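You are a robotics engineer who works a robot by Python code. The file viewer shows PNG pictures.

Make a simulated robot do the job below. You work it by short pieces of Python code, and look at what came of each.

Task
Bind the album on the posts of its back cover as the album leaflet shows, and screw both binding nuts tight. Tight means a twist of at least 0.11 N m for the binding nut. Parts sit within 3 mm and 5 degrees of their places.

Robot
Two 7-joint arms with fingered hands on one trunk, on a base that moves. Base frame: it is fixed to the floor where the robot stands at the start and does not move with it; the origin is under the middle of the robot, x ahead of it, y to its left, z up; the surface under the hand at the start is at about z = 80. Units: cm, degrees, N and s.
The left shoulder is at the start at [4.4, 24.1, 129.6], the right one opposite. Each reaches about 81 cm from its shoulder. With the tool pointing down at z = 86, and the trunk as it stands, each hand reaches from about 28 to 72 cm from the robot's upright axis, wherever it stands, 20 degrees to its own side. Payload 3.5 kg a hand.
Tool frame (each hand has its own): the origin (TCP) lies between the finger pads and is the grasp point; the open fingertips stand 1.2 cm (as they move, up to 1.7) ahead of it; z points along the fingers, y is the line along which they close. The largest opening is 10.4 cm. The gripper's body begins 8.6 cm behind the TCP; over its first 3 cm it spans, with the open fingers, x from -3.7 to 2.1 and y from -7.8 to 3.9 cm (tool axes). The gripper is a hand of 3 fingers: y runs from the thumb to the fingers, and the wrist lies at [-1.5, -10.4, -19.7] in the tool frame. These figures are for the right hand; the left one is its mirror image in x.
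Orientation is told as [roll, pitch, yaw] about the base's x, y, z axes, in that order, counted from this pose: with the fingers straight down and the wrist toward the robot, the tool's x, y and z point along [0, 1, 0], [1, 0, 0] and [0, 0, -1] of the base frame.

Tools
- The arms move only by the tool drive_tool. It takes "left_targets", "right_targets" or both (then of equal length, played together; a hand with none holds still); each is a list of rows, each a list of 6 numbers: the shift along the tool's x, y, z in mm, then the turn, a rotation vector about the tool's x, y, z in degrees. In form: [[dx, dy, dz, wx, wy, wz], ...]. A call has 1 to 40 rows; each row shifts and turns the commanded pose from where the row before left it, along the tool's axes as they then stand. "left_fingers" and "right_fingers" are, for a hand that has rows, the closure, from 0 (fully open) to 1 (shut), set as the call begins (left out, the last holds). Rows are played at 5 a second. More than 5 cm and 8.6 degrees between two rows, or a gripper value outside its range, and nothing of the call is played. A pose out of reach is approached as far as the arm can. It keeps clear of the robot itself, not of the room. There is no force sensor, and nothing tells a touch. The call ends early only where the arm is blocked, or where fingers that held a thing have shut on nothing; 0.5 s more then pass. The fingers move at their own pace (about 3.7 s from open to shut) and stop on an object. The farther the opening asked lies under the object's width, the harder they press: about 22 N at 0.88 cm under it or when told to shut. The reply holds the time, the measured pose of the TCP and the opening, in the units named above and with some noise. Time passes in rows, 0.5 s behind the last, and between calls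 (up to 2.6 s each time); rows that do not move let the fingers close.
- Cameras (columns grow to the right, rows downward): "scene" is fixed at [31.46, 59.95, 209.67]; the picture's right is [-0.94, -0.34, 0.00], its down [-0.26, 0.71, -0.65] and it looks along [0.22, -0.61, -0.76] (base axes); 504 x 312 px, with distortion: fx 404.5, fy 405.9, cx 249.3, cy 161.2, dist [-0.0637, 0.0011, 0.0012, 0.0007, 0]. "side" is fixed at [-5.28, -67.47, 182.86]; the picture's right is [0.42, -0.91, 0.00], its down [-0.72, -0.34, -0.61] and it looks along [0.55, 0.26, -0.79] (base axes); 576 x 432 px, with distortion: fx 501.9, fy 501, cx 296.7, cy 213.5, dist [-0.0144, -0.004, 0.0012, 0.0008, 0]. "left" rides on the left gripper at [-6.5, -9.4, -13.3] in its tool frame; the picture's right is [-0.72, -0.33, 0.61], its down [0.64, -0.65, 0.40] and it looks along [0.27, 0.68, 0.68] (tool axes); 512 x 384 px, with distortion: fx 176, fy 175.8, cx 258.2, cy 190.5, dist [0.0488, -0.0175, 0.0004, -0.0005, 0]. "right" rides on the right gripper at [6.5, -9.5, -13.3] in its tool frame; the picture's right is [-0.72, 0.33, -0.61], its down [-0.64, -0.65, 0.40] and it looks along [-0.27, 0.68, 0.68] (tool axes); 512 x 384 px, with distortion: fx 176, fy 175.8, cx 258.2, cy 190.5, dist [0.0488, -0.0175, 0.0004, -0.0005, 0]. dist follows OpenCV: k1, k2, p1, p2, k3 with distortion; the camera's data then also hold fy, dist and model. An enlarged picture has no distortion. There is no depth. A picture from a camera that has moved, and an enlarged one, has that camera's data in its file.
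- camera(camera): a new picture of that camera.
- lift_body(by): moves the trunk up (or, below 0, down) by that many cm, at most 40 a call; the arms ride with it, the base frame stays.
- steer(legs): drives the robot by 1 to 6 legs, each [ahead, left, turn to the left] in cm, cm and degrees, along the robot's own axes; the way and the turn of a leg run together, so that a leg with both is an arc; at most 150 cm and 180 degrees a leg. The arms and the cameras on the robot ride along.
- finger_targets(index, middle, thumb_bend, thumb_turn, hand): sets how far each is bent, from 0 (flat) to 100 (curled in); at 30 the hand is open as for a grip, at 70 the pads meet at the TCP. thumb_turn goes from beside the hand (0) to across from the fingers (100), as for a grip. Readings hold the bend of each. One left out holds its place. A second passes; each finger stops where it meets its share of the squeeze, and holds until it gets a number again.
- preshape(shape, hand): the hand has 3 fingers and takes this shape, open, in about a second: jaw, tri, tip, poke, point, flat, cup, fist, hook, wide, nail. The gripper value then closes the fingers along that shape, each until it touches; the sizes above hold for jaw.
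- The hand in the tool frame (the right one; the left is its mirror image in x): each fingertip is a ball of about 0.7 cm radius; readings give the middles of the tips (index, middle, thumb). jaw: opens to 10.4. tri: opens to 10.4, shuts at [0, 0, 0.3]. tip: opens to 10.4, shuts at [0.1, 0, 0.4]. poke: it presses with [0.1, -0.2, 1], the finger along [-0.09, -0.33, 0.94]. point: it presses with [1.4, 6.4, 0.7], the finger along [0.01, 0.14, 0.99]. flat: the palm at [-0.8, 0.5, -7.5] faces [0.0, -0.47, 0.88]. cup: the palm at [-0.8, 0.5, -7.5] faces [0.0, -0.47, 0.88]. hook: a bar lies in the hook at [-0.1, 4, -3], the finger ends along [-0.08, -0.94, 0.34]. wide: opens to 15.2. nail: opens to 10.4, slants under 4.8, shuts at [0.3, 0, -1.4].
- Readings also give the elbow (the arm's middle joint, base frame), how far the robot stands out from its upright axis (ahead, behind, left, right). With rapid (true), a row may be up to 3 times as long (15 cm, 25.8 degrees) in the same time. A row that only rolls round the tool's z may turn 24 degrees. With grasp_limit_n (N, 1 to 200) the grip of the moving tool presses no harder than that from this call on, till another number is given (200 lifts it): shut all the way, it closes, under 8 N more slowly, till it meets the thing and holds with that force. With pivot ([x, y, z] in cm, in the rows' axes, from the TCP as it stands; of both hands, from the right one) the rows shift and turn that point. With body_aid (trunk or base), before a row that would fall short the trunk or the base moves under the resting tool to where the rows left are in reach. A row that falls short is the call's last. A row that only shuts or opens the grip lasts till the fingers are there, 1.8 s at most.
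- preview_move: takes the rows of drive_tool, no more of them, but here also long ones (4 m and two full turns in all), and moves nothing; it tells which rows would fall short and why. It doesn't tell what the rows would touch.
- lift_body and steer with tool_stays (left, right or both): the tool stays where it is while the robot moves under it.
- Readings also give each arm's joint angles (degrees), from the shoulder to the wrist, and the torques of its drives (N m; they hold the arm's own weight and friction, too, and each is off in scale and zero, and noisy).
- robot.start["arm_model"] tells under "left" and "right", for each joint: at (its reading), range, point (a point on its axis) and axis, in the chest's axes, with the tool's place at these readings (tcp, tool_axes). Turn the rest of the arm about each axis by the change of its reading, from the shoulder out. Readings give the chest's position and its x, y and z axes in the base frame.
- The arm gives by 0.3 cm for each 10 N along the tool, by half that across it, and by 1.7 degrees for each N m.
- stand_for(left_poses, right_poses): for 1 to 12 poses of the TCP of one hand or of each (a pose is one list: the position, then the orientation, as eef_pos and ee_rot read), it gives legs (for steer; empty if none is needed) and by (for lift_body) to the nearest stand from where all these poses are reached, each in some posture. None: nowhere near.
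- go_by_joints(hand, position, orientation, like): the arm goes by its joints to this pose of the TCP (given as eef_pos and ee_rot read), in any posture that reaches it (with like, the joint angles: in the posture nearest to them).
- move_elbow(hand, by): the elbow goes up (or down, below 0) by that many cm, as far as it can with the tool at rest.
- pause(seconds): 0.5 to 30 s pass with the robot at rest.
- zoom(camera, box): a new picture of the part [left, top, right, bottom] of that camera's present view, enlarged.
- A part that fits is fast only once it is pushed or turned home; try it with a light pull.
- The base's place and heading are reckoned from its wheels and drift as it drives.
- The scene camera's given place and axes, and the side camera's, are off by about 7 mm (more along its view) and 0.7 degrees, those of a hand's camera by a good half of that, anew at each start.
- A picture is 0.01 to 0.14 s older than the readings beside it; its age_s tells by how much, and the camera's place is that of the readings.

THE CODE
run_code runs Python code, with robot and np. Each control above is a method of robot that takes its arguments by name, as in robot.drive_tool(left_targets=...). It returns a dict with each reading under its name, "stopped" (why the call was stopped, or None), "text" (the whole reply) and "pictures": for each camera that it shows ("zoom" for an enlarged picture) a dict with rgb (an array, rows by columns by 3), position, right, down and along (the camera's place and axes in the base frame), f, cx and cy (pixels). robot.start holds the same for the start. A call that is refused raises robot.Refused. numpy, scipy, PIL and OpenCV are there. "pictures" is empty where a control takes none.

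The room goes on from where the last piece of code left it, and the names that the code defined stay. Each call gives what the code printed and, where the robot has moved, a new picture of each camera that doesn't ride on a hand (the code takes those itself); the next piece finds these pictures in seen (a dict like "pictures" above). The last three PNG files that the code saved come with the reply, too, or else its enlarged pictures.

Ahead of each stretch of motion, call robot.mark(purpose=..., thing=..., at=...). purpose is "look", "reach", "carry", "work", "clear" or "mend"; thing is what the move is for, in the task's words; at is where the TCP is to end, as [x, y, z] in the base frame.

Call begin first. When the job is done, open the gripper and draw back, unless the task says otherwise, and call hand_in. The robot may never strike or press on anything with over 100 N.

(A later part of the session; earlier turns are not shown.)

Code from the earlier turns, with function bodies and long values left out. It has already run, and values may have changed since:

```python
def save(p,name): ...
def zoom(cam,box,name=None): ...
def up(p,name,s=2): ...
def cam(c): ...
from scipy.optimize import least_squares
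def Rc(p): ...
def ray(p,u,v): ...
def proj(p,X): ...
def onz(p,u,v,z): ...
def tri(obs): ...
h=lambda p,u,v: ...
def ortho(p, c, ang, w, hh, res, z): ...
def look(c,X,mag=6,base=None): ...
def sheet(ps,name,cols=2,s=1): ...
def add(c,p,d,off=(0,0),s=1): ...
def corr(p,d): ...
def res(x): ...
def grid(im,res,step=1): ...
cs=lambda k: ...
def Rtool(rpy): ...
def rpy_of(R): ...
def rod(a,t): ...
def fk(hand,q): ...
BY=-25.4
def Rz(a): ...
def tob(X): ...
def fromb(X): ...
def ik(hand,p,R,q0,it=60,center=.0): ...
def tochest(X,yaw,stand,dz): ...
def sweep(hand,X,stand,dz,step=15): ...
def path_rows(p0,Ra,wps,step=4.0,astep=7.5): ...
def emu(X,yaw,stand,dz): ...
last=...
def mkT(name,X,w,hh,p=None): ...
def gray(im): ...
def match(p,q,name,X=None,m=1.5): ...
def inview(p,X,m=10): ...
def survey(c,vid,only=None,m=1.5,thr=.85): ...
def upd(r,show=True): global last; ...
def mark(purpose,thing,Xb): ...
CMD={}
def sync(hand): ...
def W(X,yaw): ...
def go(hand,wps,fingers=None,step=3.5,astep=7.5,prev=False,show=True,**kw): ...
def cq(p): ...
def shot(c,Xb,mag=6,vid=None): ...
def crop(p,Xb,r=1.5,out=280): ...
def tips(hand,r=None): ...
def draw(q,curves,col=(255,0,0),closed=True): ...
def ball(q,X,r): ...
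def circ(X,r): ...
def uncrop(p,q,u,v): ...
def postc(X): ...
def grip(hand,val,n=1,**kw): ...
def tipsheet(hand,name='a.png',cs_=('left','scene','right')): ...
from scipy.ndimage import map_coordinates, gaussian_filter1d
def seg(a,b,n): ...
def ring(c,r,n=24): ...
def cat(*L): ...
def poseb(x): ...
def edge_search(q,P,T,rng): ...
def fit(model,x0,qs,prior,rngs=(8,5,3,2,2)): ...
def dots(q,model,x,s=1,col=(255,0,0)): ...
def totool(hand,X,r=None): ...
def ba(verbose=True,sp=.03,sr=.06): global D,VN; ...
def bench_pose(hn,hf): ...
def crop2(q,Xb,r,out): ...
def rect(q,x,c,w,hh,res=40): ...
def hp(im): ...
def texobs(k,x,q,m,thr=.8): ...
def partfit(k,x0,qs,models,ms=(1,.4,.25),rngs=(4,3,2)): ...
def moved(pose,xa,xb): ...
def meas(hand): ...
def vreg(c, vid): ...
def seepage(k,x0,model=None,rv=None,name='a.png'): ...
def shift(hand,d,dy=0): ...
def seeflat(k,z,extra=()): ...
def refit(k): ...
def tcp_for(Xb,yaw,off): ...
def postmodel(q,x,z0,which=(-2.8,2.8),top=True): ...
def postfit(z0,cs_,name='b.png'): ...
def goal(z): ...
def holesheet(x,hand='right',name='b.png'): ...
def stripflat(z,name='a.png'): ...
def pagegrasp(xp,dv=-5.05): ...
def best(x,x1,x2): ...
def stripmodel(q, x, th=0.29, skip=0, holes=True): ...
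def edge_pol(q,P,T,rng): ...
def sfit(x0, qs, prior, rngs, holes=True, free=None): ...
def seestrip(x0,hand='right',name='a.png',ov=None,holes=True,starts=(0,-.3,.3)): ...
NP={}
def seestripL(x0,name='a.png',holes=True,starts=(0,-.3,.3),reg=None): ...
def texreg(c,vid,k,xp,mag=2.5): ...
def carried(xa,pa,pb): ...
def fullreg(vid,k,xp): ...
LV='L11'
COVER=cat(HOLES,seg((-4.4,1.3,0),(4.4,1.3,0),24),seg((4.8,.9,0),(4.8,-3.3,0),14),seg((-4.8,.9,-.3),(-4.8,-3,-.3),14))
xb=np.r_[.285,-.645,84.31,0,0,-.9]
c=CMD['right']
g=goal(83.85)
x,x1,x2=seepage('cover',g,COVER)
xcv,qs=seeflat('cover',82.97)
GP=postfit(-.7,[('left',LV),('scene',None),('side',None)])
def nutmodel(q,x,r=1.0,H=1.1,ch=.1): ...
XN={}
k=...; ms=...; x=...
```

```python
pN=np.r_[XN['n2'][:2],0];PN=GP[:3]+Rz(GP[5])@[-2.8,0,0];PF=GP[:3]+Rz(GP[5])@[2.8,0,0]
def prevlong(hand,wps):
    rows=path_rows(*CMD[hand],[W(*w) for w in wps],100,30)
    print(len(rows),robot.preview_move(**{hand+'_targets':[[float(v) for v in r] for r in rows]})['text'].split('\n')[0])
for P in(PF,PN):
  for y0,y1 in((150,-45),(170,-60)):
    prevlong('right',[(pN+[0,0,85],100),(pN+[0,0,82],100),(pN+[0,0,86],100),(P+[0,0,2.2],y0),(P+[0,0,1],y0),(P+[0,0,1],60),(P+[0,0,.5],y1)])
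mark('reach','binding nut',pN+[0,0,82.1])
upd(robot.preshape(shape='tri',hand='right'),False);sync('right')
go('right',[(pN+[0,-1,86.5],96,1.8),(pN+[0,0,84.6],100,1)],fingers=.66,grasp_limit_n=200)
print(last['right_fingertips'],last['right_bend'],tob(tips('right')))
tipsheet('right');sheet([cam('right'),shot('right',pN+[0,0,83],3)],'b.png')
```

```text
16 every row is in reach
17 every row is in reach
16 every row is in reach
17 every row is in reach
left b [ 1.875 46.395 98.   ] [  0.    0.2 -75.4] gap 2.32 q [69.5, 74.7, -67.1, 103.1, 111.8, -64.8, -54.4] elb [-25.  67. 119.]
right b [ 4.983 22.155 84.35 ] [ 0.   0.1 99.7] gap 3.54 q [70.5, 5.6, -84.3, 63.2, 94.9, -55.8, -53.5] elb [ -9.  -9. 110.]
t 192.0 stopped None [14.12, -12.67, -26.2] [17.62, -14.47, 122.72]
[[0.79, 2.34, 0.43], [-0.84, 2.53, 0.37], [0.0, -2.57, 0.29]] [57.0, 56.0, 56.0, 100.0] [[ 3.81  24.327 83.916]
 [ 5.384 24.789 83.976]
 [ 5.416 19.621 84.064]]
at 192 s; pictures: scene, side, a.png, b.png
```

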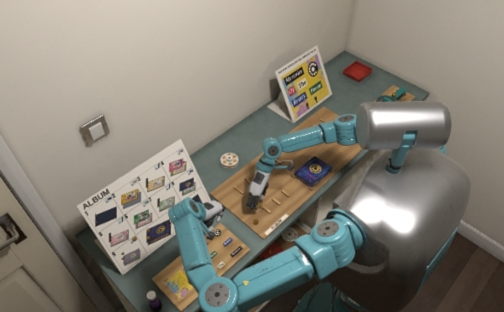

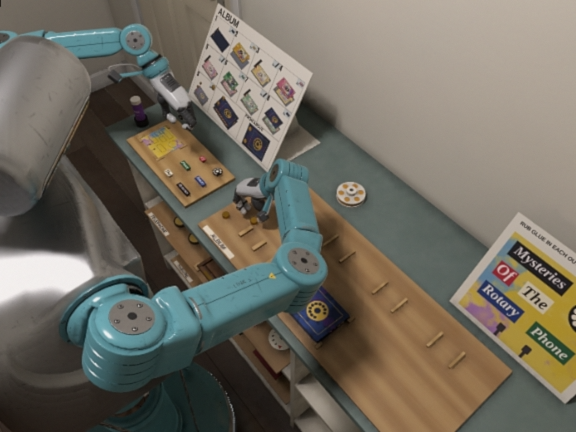

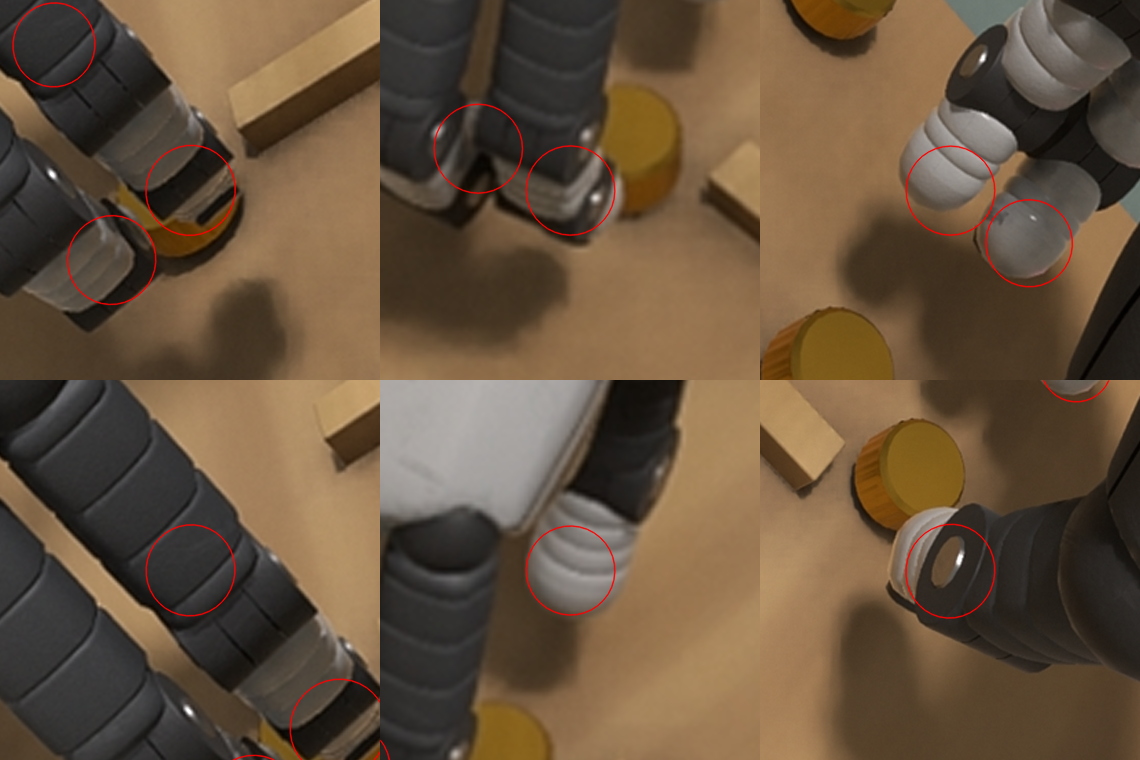

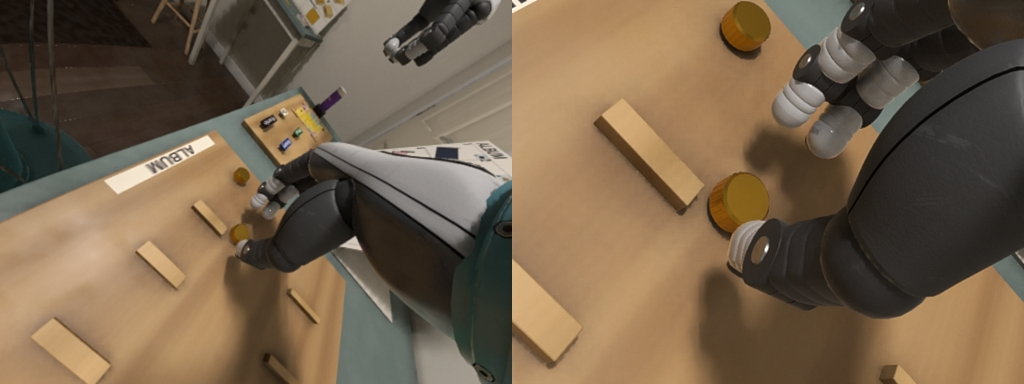

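```python
from scipy.spatial import ConvexHull
PROF=[(.87,0),(.985,-.11),(.985,-1.08)]
def nutsil(q,x):
    t,R=poseb(x);P=np.concatenate([ring((0,0,z),r,72)[0] for r,z in PROF]);uv=proj(q,P@R.T+t);h=ConvexHull(uv).vertices
    out=[];nn=[]
    for a,b in zip(h,np.roll(h,-1)):
        k=max(1,int(round(np.linalg.norm(P[a]-P[b])/.1)));d=uv[b]-uv[a];d/=np.linalg.norm(d)
        for s in(np.arange(k)+.5)/k: out.append(P[a]+(P[b]-P[a])*s);nn.append([d[1],-d[0]])
    return np.array(out),np.array(nn)
def nutedges(q,a,n,rng):
    s=np.arange(-rng-4,rng+4.01,.25);im=np.asarray(q['rgb']).astype(np.float32)
    pr=np.stack([sum(map_coordinates(im[...,c],(a[:,None]+n[:,None]*s[None,:,None]+np.c_[-n[:,1],n[:,0]][:,None]*o).transpose(2,0,1)[::-1],order=1,mode='nearest') for o in(-1,0,1))/3 for c in range(3)],-1)
    sat=(pr[...,0]-pr[...,2])/(pr[...,0]+pr[...,2]+8);f=pr[...,0]-1.7*pr[...,2]
    g=-gaussian_filter1d(f,3,axis=1,order=1)*4;k=np.arange(len(a))
    w=g*np.exp(-.5*(s/(rng*1.2))**2)*(np.abs(s)<=rng)*(np.roll(sat,10,1)>.48);pk=(g>=np.roll(g,1,1))&(g>=np.roll(g,-1,1));i=np.argmax(w*pk,1).clip(12,len(s)-13)
    off=s[i]+.125*(g[k,i-1]-g[k,i+1])/(g[k,i-1]-2*g[k,i]+g[k,i+1]-1e-9);so=sat[k,i+12]
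    ok=(g[k,i]>6)&(sat[k,i-10]>.48)&((so<-.1)|((so>.2)&(so<.5)))&(np.abs(off)<=rng)
    return a+n*off[:,None],ok
def nfit(x0,qs,prior=(1,1,1,3,3),rngs=(12,8,5,3,2),free=None):
    x=np.r_[x0[:5],0,0,0].astype(float);xs=x.copy();pr=np.r_[prior,.01,3,3]
    for rng in rngs:
        t,R=poseb(x);E=[]
        for i,q in enumerate(qs):
            P,n=nutsil(q,x);e,ok=nutedges(q,proj(q,P@R.T+t)+(x[6:8] if i==free else 0),n,rng);E.append((P,n,e,ok))
        def f(x):
            t,R=poseb(x);return np.concatenate([(((proj(q,P@R.T+t)+(x[6:8] if i==free else 0)-e)*n).sum(1))[ok] for i,(q,(P,n,e,ok)) in enumerate(zip(qs,E))]+[np.repeat((x-xs)/pr/5,25)])
        s=least_squares(f,x,loss='cauchy',f_scale=max(.4,rng/5));x=s.x
    return x,[int(e[3].sum()) for e in E],float(np.median(np.abs(s.fun[:-200]))),E
def seenut(x0,name='a.png',free=0,prior=(1,1,1,3,3)):
    x0=np.array(x0,float);qs=[cq(shot('right',x0[:3],5)),cq(shot('left',x0[:3],6,LV)),cq(shot('scene',x0[:3])),cq(shot('side',x0[:3]))]
    x,n,e,E=nfit(x0,qs,prior,free=free);print('nut',x,n,round(e,2),'tool',totool('right',fromb(x[:3])))
    qq=[dict(q,cx=q['cx']+x[6],cy=q['cy']+x[7]) if i==free else q for i,q in enumerate(qs)]
    cr=[crop2(q,x[:3]-[0,0,.7],2.6,450) for q in qq]
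    sheet([dots(c,(e[0][e[3]] if e[3].any() else e[0][:1],None),x) for c,e in zip(cr,E)],name);return x[:6]
xn=seenut(XN['n2'][:6],prior=(1,1,1,.1,.1))
q=cq(shot('right',xn[:3],5));xr=nfit(xn,[q],(1,1,.1,.1,.1))[0];print(xr)
Tm=tcp_for([*xr[:2],xr[2]-.08],100,[0,.1,0]);d=Tm-tob(last['right_eef_pos']);print(d)
go('right',[(*shift('right',d+[0,0,1.2]),1.1),(*shift('right',d),.4)])
print(Tm,tob(tips('right')))
xn=seenut(xn,prior=(1,1,1,.1,.1),name='b.png')
```

```text
nut [  4.899  21.984  82.269   0.004   0.001  -0.    -12.26   -1.472] [46, 25, 47, 56] 0.27 tool [ 0.111 -0.151  2.081]
[ 4.859 22.274 81.599  0.004  0.001 -0.     0.     0.   ]
[-0.107  0.021 -2.831]
left b [ 1.83  46.396 98.02 ] [  0.    0.2 -75.4] gap 2.32 q [69.5, 74.7, -67.1, 103.1, 111.8, -64.9, -54.4] elb [-25.  67. 119.]
right b [ 4.699 21.865 81.93 ] [-0.1  0.1 99.7] gap 3.64 q [68.8, 4.8, -86.0, 60.3, 96.0, -53.5, -56.6] elb [ -9.  -9. 109.]
t 193.4 stopped None [14.12, -12.67, -26.2] [17.49, -14.37, 122.69]
[ 4.876 22.175 81.519] [[ 3.527 24.038 81.495]
 [ 5.102 24.5   81.557]
 [ 5.133 19.331 81.644]]
nut [ 4.915 22.007 82.209  0.005  0.003  0.    -2.083  0.626] [66, 7, 40, 61] 0.36 tool [-0.237  0.103 -0.279]
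at 193 s; pictures: scene, side, a.png, b.png
```

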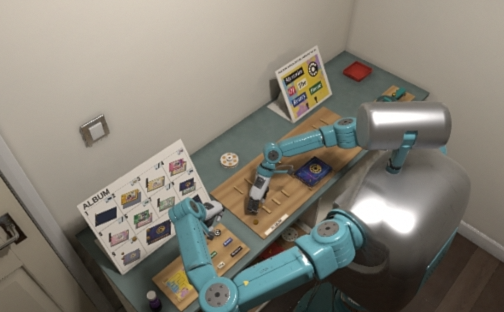

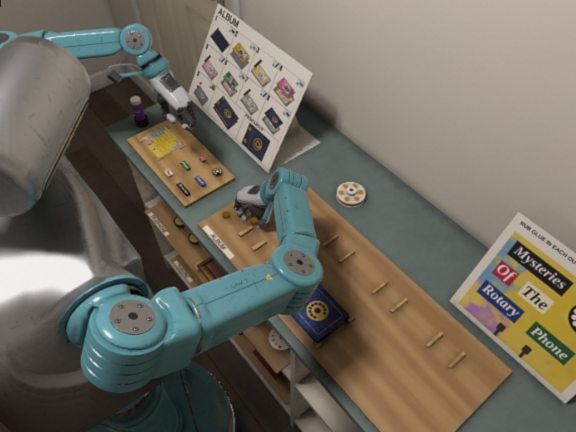

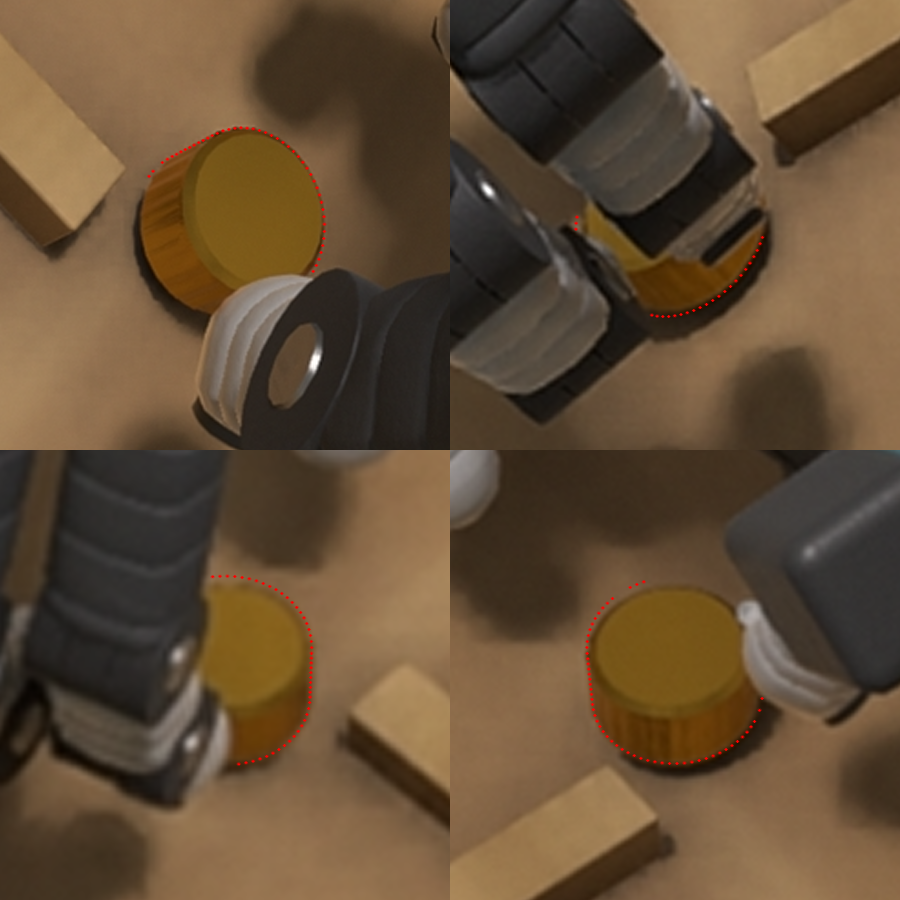

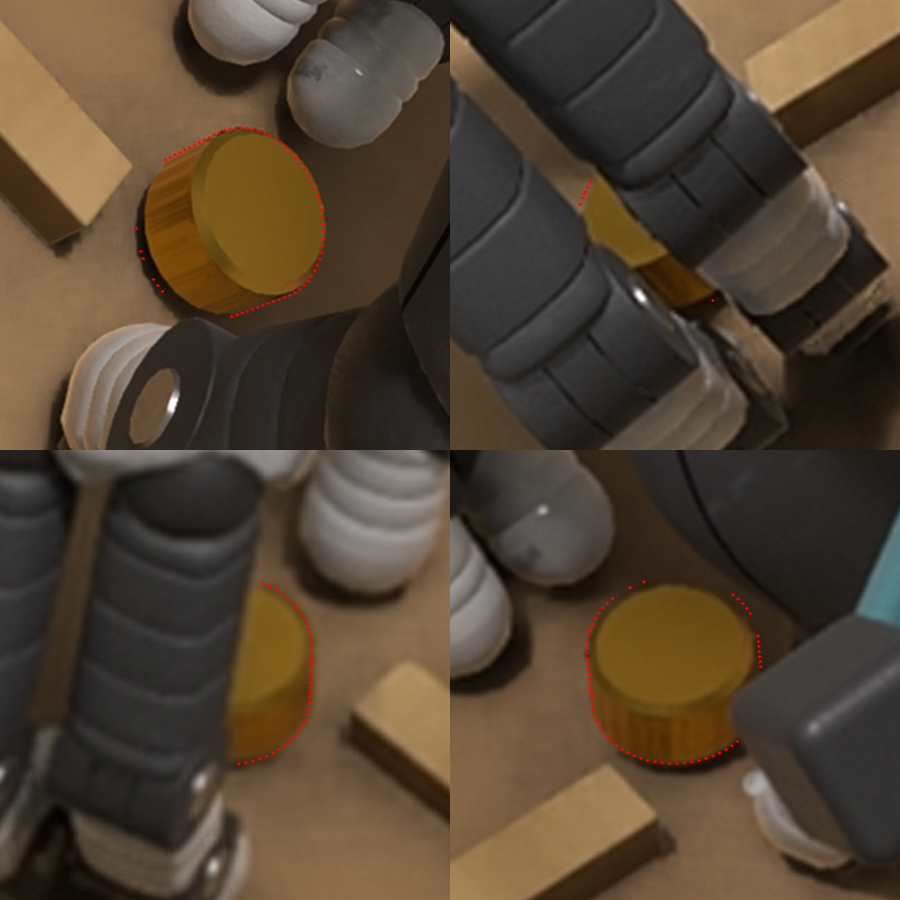

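```python
res_=[]
for r in(.93,.95,.97):
  for H in(.9,.95,1.0,1.05):
    PROF=[(r-.09,0),(r,-.09),(r,-H)]
    o=[nfit(XN[k][:6],NP[k],(1,1,1,.05,.05),(14,10,8,6)) for k in('n1','n2')]
    res_.append((o[0][2]+o[1][2],r,H,o[0][0][:3],o[1][0][:3]))
for r in sorted(res_,key=lambda r:r[0])[:3]:print(r)
_,r,H,a,b=sorted(res_,key=lambda r:r[0])[0];PROF=[(r-.09,0),(r,-.09),(r,-H)];XN['n1'][:3]=a;XN['n2'][:3]=b
go('right',[(*shift('right',[.17,0,.58]),.35)])
print(tob(tips('right')))
grip('right',1,grasp_limit_n=7.5)
print(tob(tips('right')))
xn=seenut(XN['n2'][:6])
```

```text
(1.3120173877472592, 0.95, 1.05, array([ 0.518, 28.076, 82.137]), array([ 4.862, 21.97 , 82.152]))
(1.319258271183355, 0.95, 1.0, array([ 0.518, 28.075, 82.138]), array([ 4.861, 21.97 , 82.153]))
(1.3521179148536575, 0.95, 0.95, array([ 0.516, 28.074, 82.14 ]), array([ 4.857, 21.97 , 82.152]))
left b [ 1.866 46.39  98.01 ] [  0.    0.2 -75.4] gap 2.32 q [69.5, 74.7, -67.0, 103.1, 111.8, -64.9, -54.4] elb [-25.  67. 119.]
right b [ 4.773 21.989 82.03 ] [ 0.   0.1 99.7] gap 3.6 q [68.9, 4.7, -85.8, 59.9, 96.1, -53.8, -56.8] elb [ -9.  -9. 109.]
t 194.3 stopped None [14.12, -12.67, -26.2] [17.46, -14.36, 122.69]
[[ 3.601 24.161 81.596]
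 [ 5.159 24.54  81.626]
 [ 5.241 19.431 81.765]]
left b [ 1.875 46.395 98.   ] [  0.    0.2 -75.4] gap 2.32 q [69.5, 74.7, -67.0, 103.1, 111.8, -64.9, -54.4] elb [-25.  67. 119.]
right b [ 4.778 21.98  82.02 ] [ 0.   0.1 99.7] gap 1.14 q [68.9, 4.7, -85.8, 60.0, 96.1, -53.8, -56.9] elb [ -9.  -9. 109.]
t 196.4 stopped None [14.12, -12.67, -26.2] [17.47, -14.36, 122.69]
[[0.92, 1.12, 0.42], [-0.86, 1.17, 0.53], [0.16, -1.49, 0.2]] [66.0, 67.0, 65.0, 100.0]
[[ 3.682 22.928 81.598]
 [ 5.429 23.277 81.488]
 [ 4.871 20.484 81.823]]
nut [ 4.774 22.002 82.258  0.203  0.519 -0.     0.559 -4.275] [22, 5, 19, 27] 0.32 tool [-0.     0.022 -0.238]
at 196 s; pictures: scene, side, a.png
```

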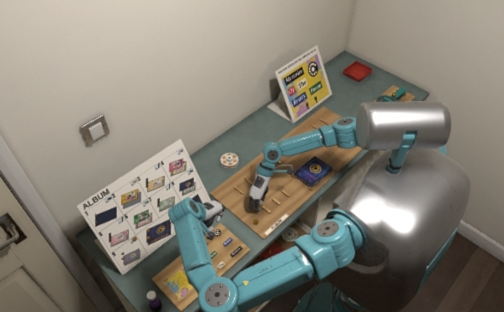

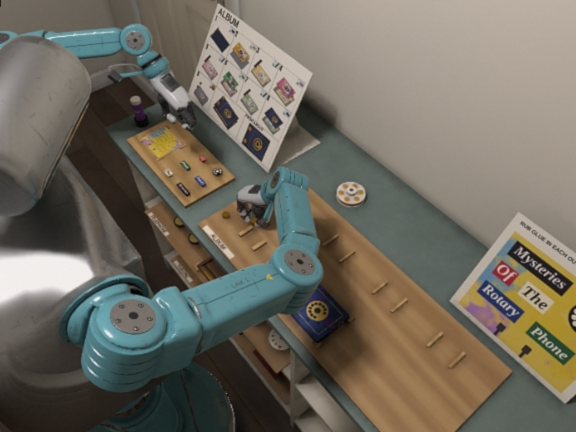

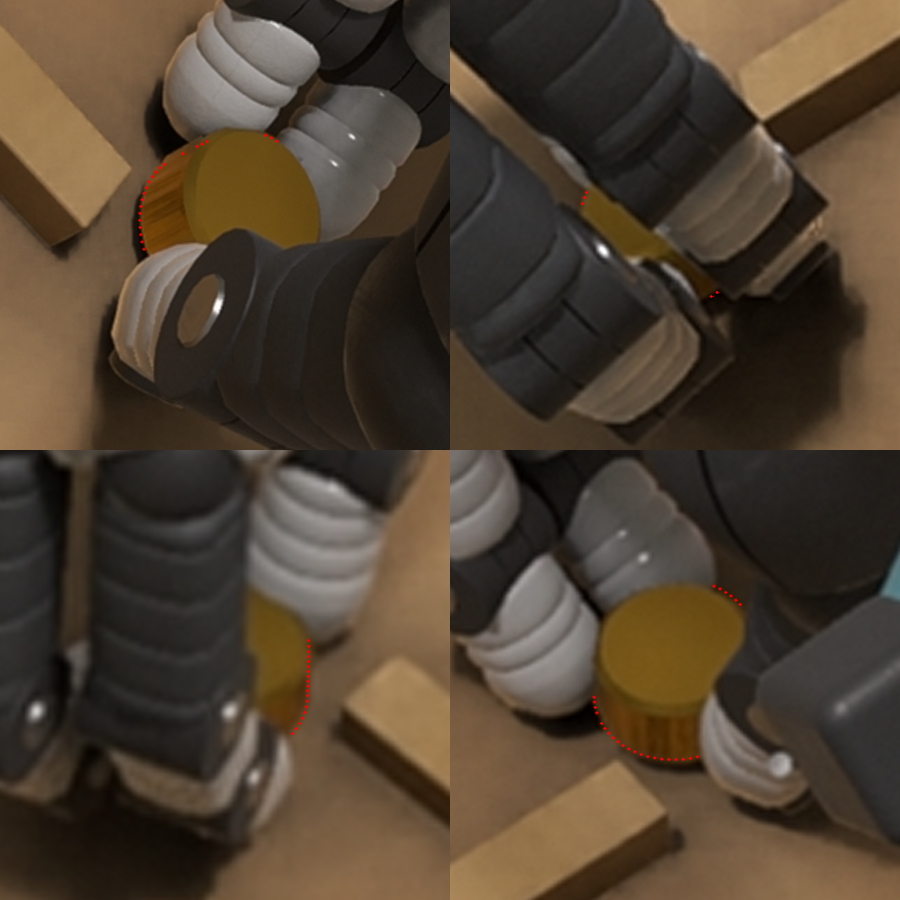

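```python
def nutedges(q,a,n,rng):
    s=np.arange(-rng-4,rng+4.01,.25);im=np.asarray(q['rgb']).astype(np.float32)
    pr=np.stack([sum(map_coordinates(im[...,c],(a[:,None]+n[:,None]*s[None,:,None]+np.c_[-n[:,1],n[:,0]][:,None]*o).transpose(2,0,1)[::-1],order=1,mode='nearest') for o in(-1,0,1))/3 for c in range(3)],-1)
    sat=(pr[...,0]-pr[...,2])/(pr[...,0]+pr[...,2]+8);f=pr[...,0]-1.7*pr[...,2]
    g=-gaussian_filter1d(f,3,axis=1,order=1)*4;k=np.arange(len(a))
    w=g*np.exp(-.5*(s/(rng*1.2))**2)*(np.abs(s)<=rng)*(np.roll(sat,10,1)>.48);pk=(g>=np.roll(g,1,1))&(g>=np.roll(g,-1,1));i=np.argmax(w*pk,1).clip(12,len(s)-13)
    off=s[i]+.125*(g[k,i-1]-g[k,i+1])/(g[k,i-1]-2*g[k,i]+g[k,i+1]-1e-9);so=sat[k,i+12]
    ok=(g[k,i]>6)&(sat[k,i-10]>.48)&(so<.5)&(np.abs(off)<=rng)
    return a+n*off[:,None],ok
xn=seenut(xn,name='c.png')
xcv=partfit('cover',xcv,[cq(shot('scene',xcv[:3]+[0,-5,0])),cq(shot('side',xcv[:3]+[0,-5,0]))],[None,None])
fullreg('L12','cover',xcv);LV='L12'
GP=postfit(-.7,[('left',LV),('scene',None),('side',None)])
PN=GP[:3]+Rz(GP[5])@[-2.8,0,0];PF=GP[:3]+Rz(GP[5])@[2.8,0,0];print(PN,PF)
mark('carry','binding nut',PF+[0,0,.8])
m0=meas('right')
go('right',[(*shift('right',[0,0,1.5]),.8),(*shift('right',[0,-1.5,4.2],4),1.5),(PF+[0,1.2,2.6],156,2.2),(PF+[0,0,2.3],160,1),(PF+[0,0,1.8],160,.25)],astep=6)
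print(last['right_fingertips'])
x0=carried(np.r_[xn[:3],0,0,0],m0,meas('right'));x0[3:]=0
xn=seenut(x0);print(PF)
```

```text
nut [ 4.813 21.989 82.179 -1.337  0.482 -0.     2.059 -8.708] [53, 7, 30, 58] 0.4 tool [-0.036  0.003 -0.159]
cover tex [ 0.227 -0.668 82.94  -0.15  -0.095 -1.482] fin [ 0.227 -0.668 82.941 -0.145 -0.096 -1.482] n [12, 7] med 0.04 []
left L12 [('lab_m', 0.95), ('lab_l', 1.0), ('lab_r', 1.0)]
reg 11 [ 0.043 -0.001  0.048 -0.062  0.045  0.05 ]
posts [ 0.305 -0.603 83.854 -0.     0.    -0.566] was [ 0.307 -0.655 83.854  0.     0.    -0.519] 0.12 [1.0, 1.0, 0.0]
[-2.495 -0.576 83.854] [ 3.105 -0.631 83.854]
left b [ 1.884 46.399 97.99 ] [  0.    0.2 -75.4] gap 2.32 q [69.5, 74.7, -67.1, 103.0, 111.8, -64.8, -54.4] elb [-25.  67. 119.]
right b [ 2.998 -0.662 85.38 ] [  0.3  -0.2 159.6] gap 1.17 q [74.6, 21.4, -85.2, 60.3, 105.4, -97.3, -122.1] elb [ -9. -18. 112.]
t 200.5 stopped None [14.12, -12.67, -26.2] [17.46, -14.35, 122.74]
[[0.82, 1.19, 0.46], [-0.89, 1.02, 0.43], [0.16, -1.49, 0.2]]
nut [ 3.067 -0.678 85.515  2.484 -0.102 -0.    -0.734 -8.842] [31, 26, 43, 27] 0.3 tool [-0.009 -0.069 -0.135]
[ 3.105 -0.631 83.854]
at 201 s; pictures: scene, side, c.png, b.png, a.png
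```

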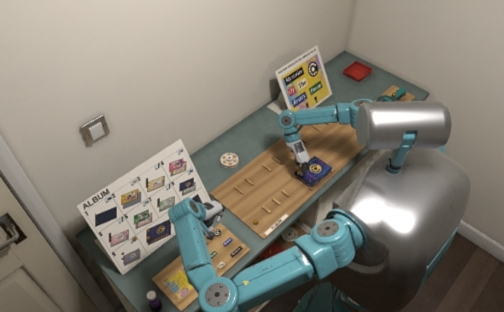

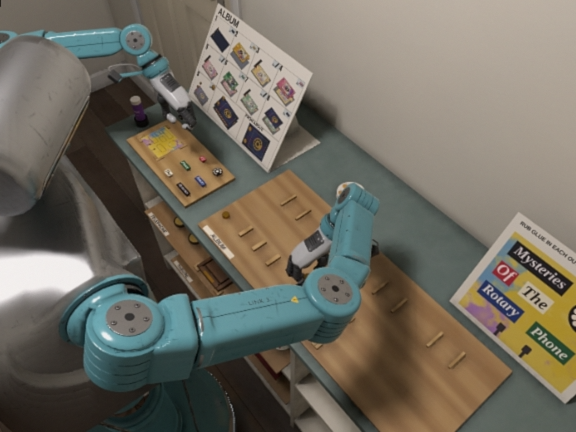

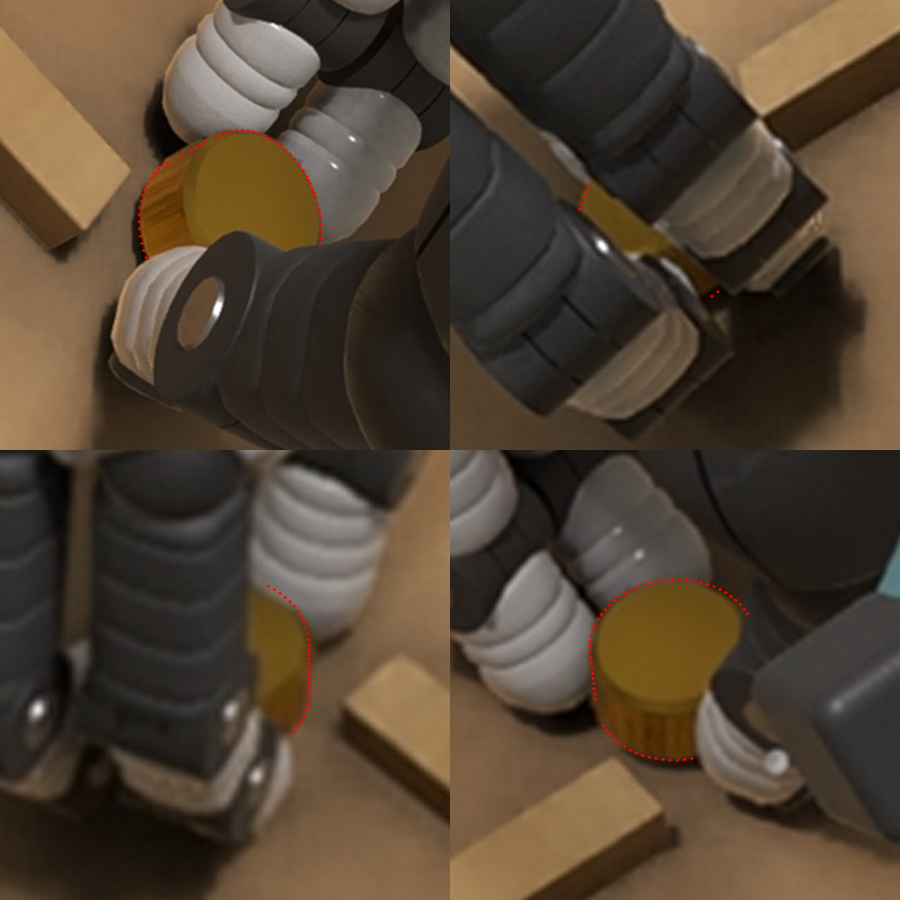

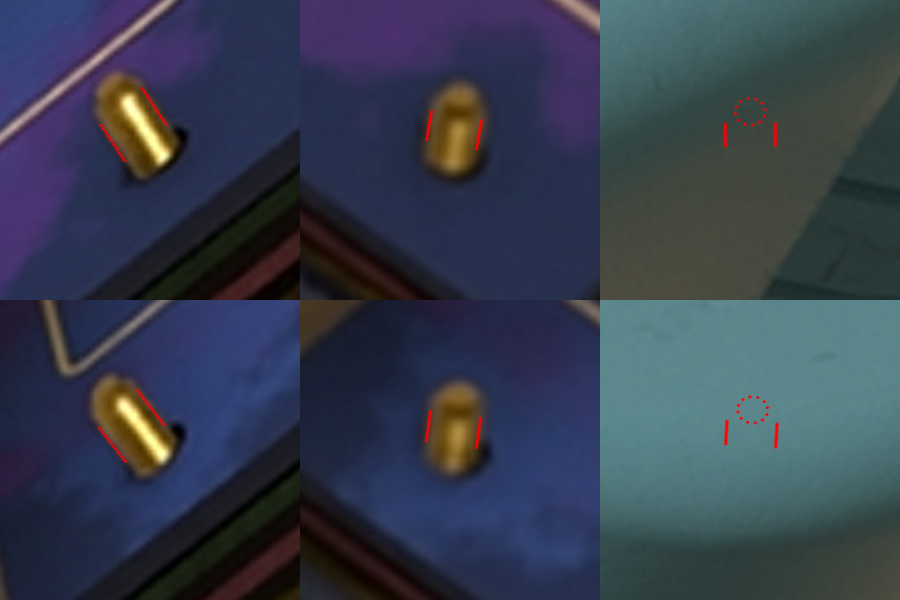

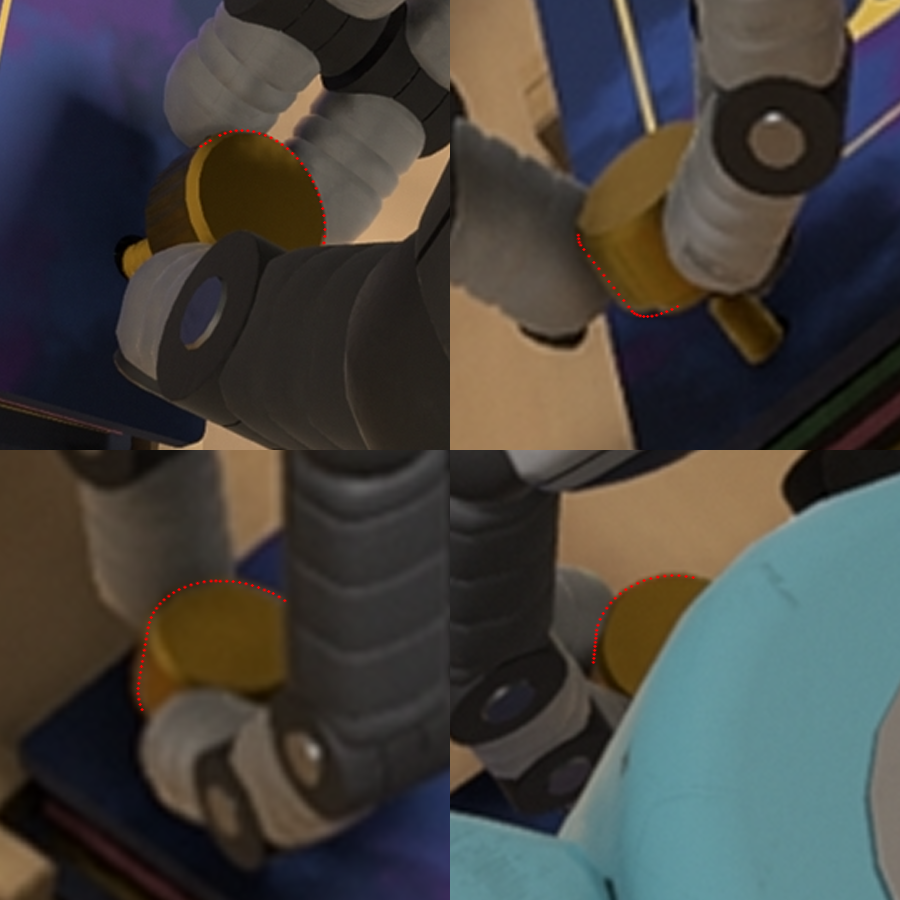

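```python
print(last['right_joint torques'])
m0=meas('right')
go('right',[(*shift('right',[.05,.01,-.3]),.3),(*shift('right',[.05,.01,-.7]),.14)])
print(last['right_fingertips'],last['right_joint torques'],tob(CMD['right'][0]))
x0=carried(np.r_[xn[:3],0,0,0],m0,meas('right'));x0[3:]=0
xn=seenut(x0);print(PF)
```

```text
[14.96, -0.68, 3.97, 1.72, 0.44, -0.22, 0.09]
left b [ 1.879 46.386 98.   ] [  0.    0.2 -75.4] gap 2.32 q [69.5, 74.7, -67.1, 103.0, 111.8, -64.8, -54.4] elb [-25.  67. 119.]
right b [ 3.01  -0.524 84.76 ] [  0.3  -0.2 159.6] gap 1.18 q [74.0, 21.0, -85.3, 59.8, 105.0, -96.9, -122.4] elb [ -9. -17. 112.]
t 201.7 stopped None [14.12, -12.67, -26.2] [17.45, -14.37, 122.74]
[[0.82, 1.19, 0.46], [-0.89, 1.02, 0.43], [0.16, -1.49, 0.2]] [14.07, -1.26, 3.89, 0.98, 0.58, -0.13, 0.0] [ 3.155 -0.621 84.954]
nut [ 2.999 -0.655 84.998  2.746  0.304  0.    -2.053 -7.16 ] [33, 28, 41, 27] 0.27 tool [ 0.127 -0.035 -0.238]
[ 3.105 -0.631 83.854]
at 202 s; pictures: scene, side, a.png
```

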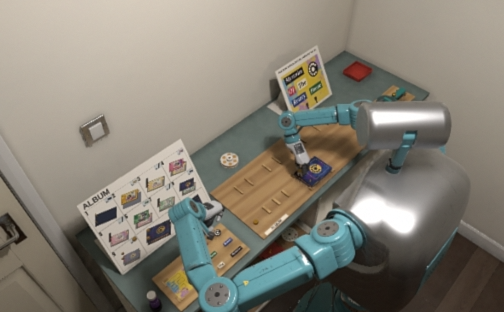

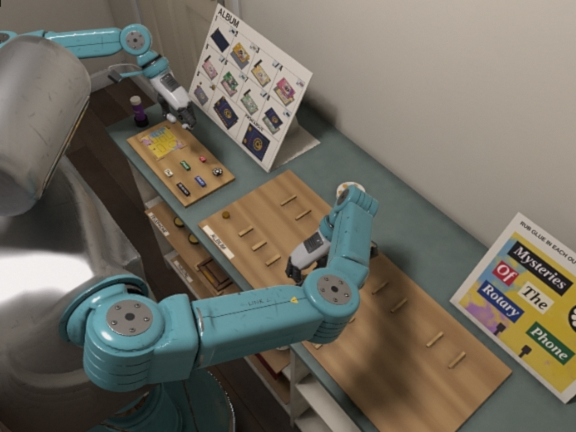

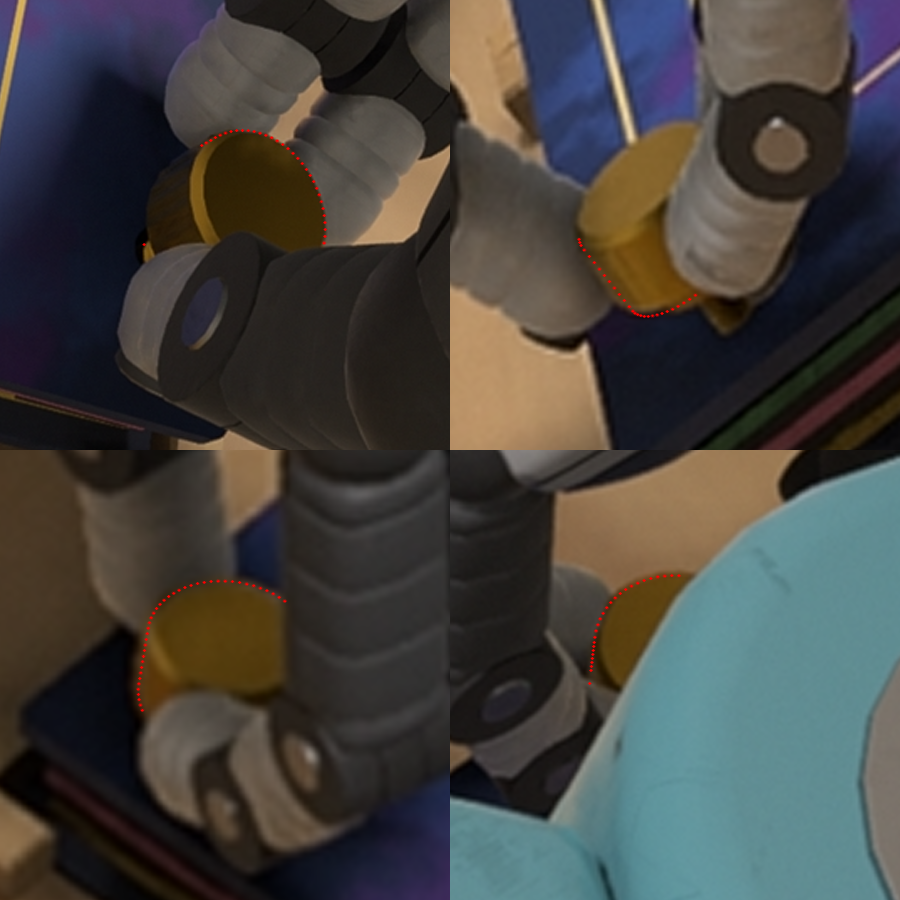

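```python
def nutstep(wps,name='a.png',**kw):
    global xn
    m0=meas('right')
    go('right',wps,**kw)
    print(last['right_fingertips'],last['right_joint torques'],'cmd',tob(CMD['right'][0]))
    x0=carried(np.r_[xn[:3],0,0,0],m0,meas('right'));x0[3:]=0
    xn=seenut(x0,name)
nutstep([(*shift('right',[.11,-.02,0]),.3),(*shift('right',[.12,-.02,-.35]),.12)])
```

```text
left b [ 1.879 46.386 98.   ] [  0.    0.2 -75.4] gap 2.32 q [69.5, 74.7, -67.1, 103.0, 111.8, -64.8, -54.4] elb [-25.  67. 119.]
right b [ 3.168 -0.438 84.48 ] [  0.3  -0.2 159.6] gap 1.03 q [73.7, 20.6, -85.4, 58.9, 104.7, -96.7, -123.1] elb [ -9. -17. 111.]
t 202.6 stopped None [14.12, -12.67, -26.2] [17.45, -14.37, 122.74]
[[0.89, 1.12, 0.29], [-0.89, 1.02, 0.43], [-0.07, -1.45, 0.24]] [14.96, -1.05, 4.46, 1.32, 0.73, -0.07, -0.06] cmd [ 3.275 -0.641 84.604]
nut [ 3.065 -0.642 84.566 -0.429  0.071  0.    -4.926 -8.475] [37, 53, 41, 9] 0.27 tool [ 0.228  0.026 -0.085]
at 203 s; pictures: scene, side, a.png
```

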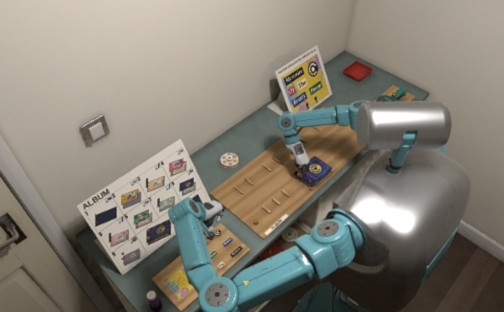

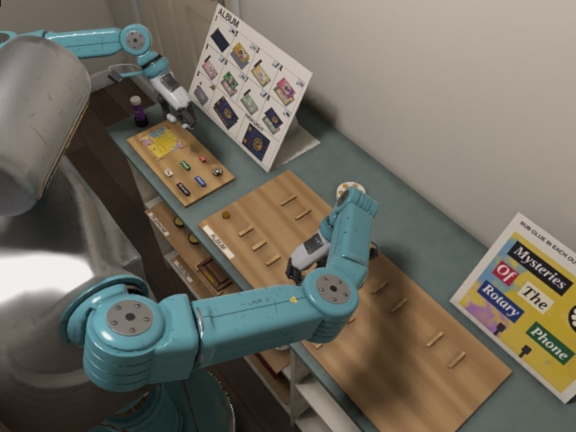

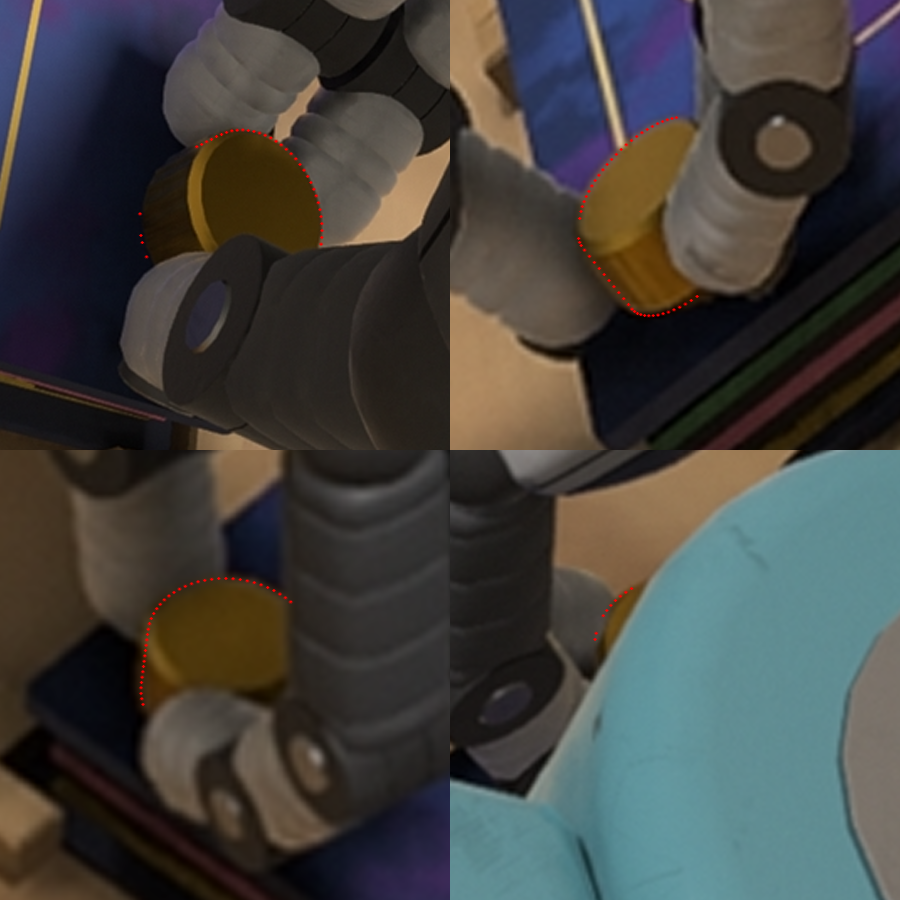

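```python
mark('work','binding nut',PF+[0,0,.4])
nutstep([(*shift('right',[-.03,-.08,-.12]),.3),(*shift('right',[-.06,-.10,-.16],-40),1)],astep=8)
```

```text
left b [ 1.87  46.404 97.99 ] [  0.    0.2 -75.4] gap 2.32 q [69.6, 74.8, -67.0, 103.1, 111.9, -64.9, -54.4] elb [-25.  67. 119.]
right b [ 3.045 -0.762 84.36 ] [  0.1  -0.2 119.8] gap 0.99 q [68.7, 35.1, -80.3, 75.8, 107.7, -74.5, -88.9] elb [-13. -24. 111.]
t 204.4 stopped None [14.12, -12.67, -26.2] [17.48, -14.36, 122.65]
[[0.89, 1.12, 0.29], [-0.93, 1.05, 0.28], [-0.07, -1.45, 0.24]] [12.0, 1.93, 3.82, 1.64, 0.48, -0.36, 0.12] cmd [ 3.215 -0.741 84.444]
nut [  2.634  -1.174  85.57    0.024   2.081  -0.    -10.636  21.043] [32, 0, 14, 39] 0.37 tool [ 0.563 -0.149 -1.21 ]
at 204 s; pictures: scene, side, a.png
```

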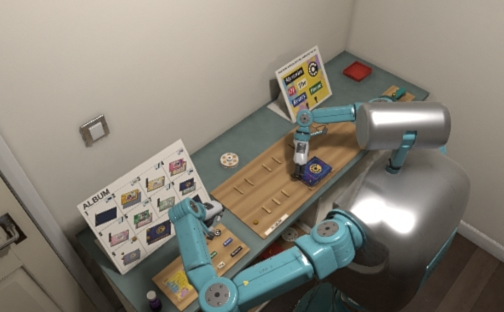

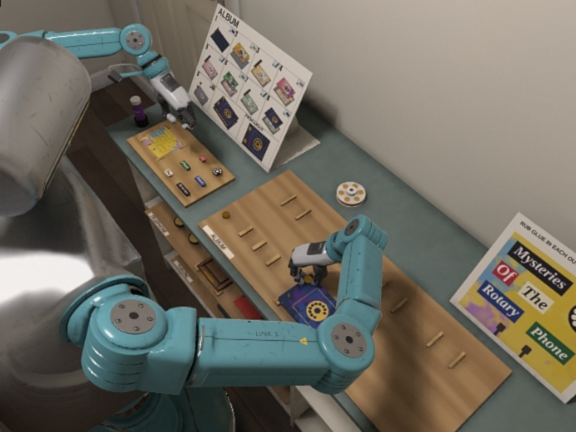

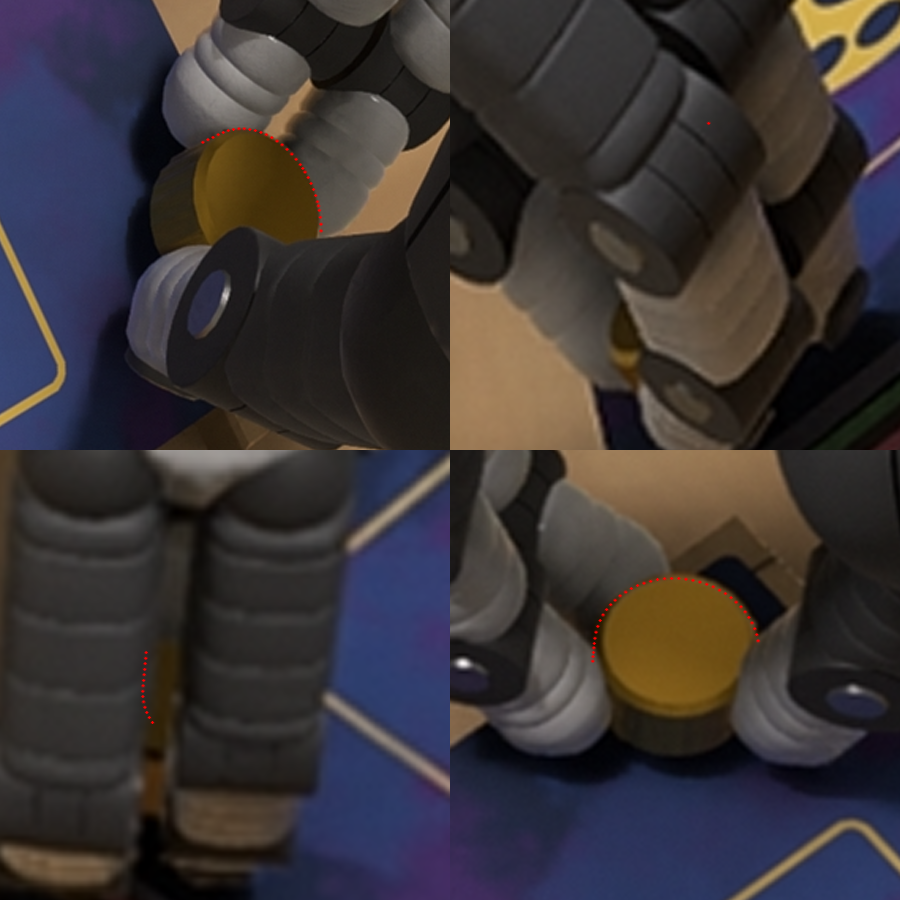

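```python
def nutz(P,z0,name='a.png',cs_=('left','scene','side')):
    x0=np.r_[P[:2],z0,0,0,0];qs=[cq(shot(c,x0[:3],6,LV if c=='left' else None)) for c in cs_]
    x,n,e,E=nfit(x0,qs,(.004,.004,1,.05,.05),(5,4,3,2))
    each=[(c,round(float(nfit(x,[q],(.002,.002,1,.05,.05),(3,2))[0][2]),3)) for c,q,k in zip(cs_,qs,n) if k>15]
    q=cq(shot('right',x0[:3],5));xr,nr,er,Er=nfit(x,[q],(1,1,.001,.05,.05),(14,10,6,3))
    print('nut z',x[:3],n,round(e,2),each,'| in tool',totool('right',fromb(xr[:3])),nr)
    sheet([dots(crop2(q,xr[:3]-[0,0,.7],2.6,450),(Er[0][0][::3],None),xr)]+[dots(crop2(q,x[:3]-[0,0,.7],2.6,450),(e[0][::3],None),x) for q,e in zip(qs,E)],name);return x[2]
PFn=np.array([3.09,-.64,83.854])
zn=nutz(PFn,84.5)
```

```text
nut z [ 3.09  -0.641 84.394] [11, 3, 39] 0.35 [('side', 84.385)] | in tool [ 0.025  0.285 -0.033] [33]
at 204 s; pictures: a.png
```

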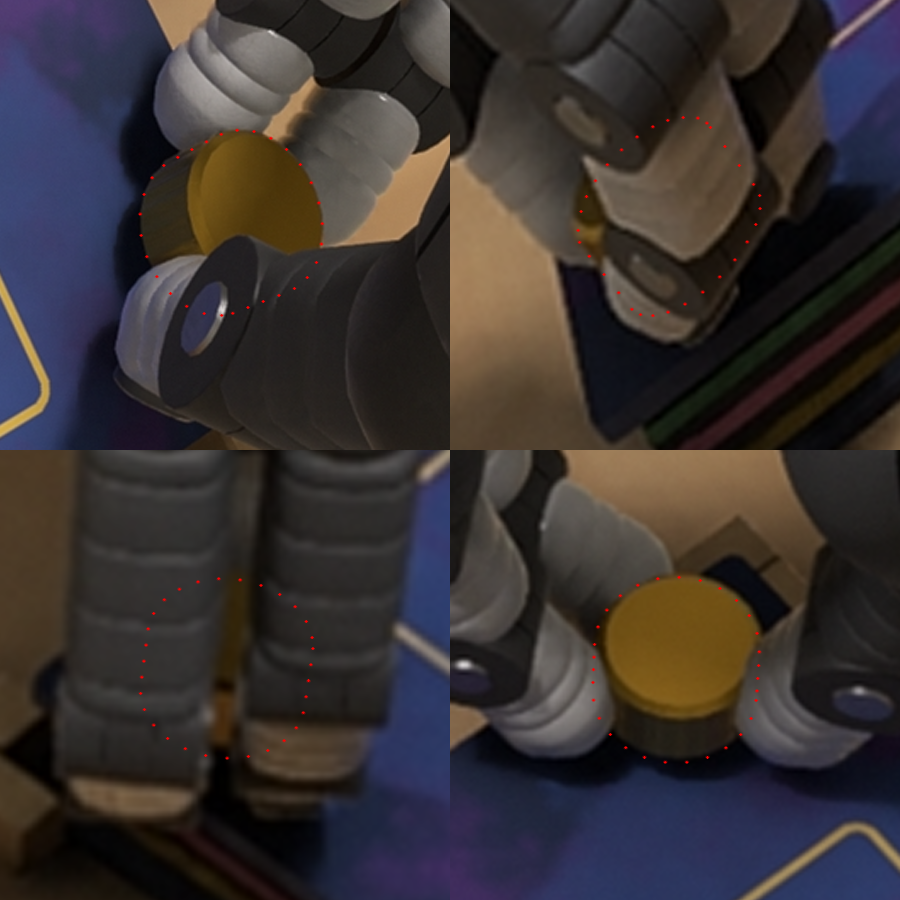

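```python
def handview(name=None):
    r=robot.zoom(camera='right',box=[215,185,300,249]);return r['pictures']['zoom']
HV=[handview()]
def turn(d,dy,P,astep=8,**kw):
    global zn
    go('right',[(*shift('right',d,dy),1)],astep=astep,show=False,**kw)
    print(tob(last['right_eef_pos']),np.array(last['right_ee_rot'])-[0,0,BY],last['right_finger_gap'],last['right_fingertips'],last['right_joint torques'],'cmd',tob(CMD['right'][0]),shift('right',[0,0,0])[1][2],last['right_joint angles'])
    zn=nutz(P,zn);HV.append(handview());sheet(HV[-4:],'b.png')
turn([-.07,.13,-.03],-40,PFn)
turn([0,0,-.03],-40,PFn)
```

```text
[ 3.178 -0.621 84.25 ] [ 0.1  0.1 79.7] 1.18 [[0.89, 1.12, 0.29], [-0.93, 1.05, 0.28], [0.01, -1.53, 0.31]] [9.66, 1.55, 3.85, 2.47, 0.57, 0.15, 0.13] cmd [ 3.145 -0.611 84.414] 79.99999999999999 [65.1, 47.4, -82.1, 95.7, 92.4, -47.2, -43.2]
nut z [ 3.09  -0.641 84.501] [2, 30, 18] 0.46 [('scene', 84.519), ('side', 84.4)] | in tool [ 0.18   0.072 -0.251] [33]
[ 3.104 -0.7   84.22 ] [ 0.  -0.1 39.8] 1.2 [[0.77, 1.24, 0.42], [-0.93, 1.05, 0.28], [0.01, -1.53, 0.31]] [7.45, 1.13, 3.13, 3.63, 0.77, 0.19, 0.19] cmd [ 3.145 -0.611 84.384] 39.99999999999999 [57.1, 51.2, -78.6, 112.5, 43.2, -47.1, 28.2]
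nut z [ 3.09 -0.64 84.51] [37, 58, 0] 0.85 [('left', 84.522), ('scene', 84.441)] | in tool [ 0.016  0.146 -0.29 ] [40]
at 207 s; pictures: scene, side, a.png, b.png
```

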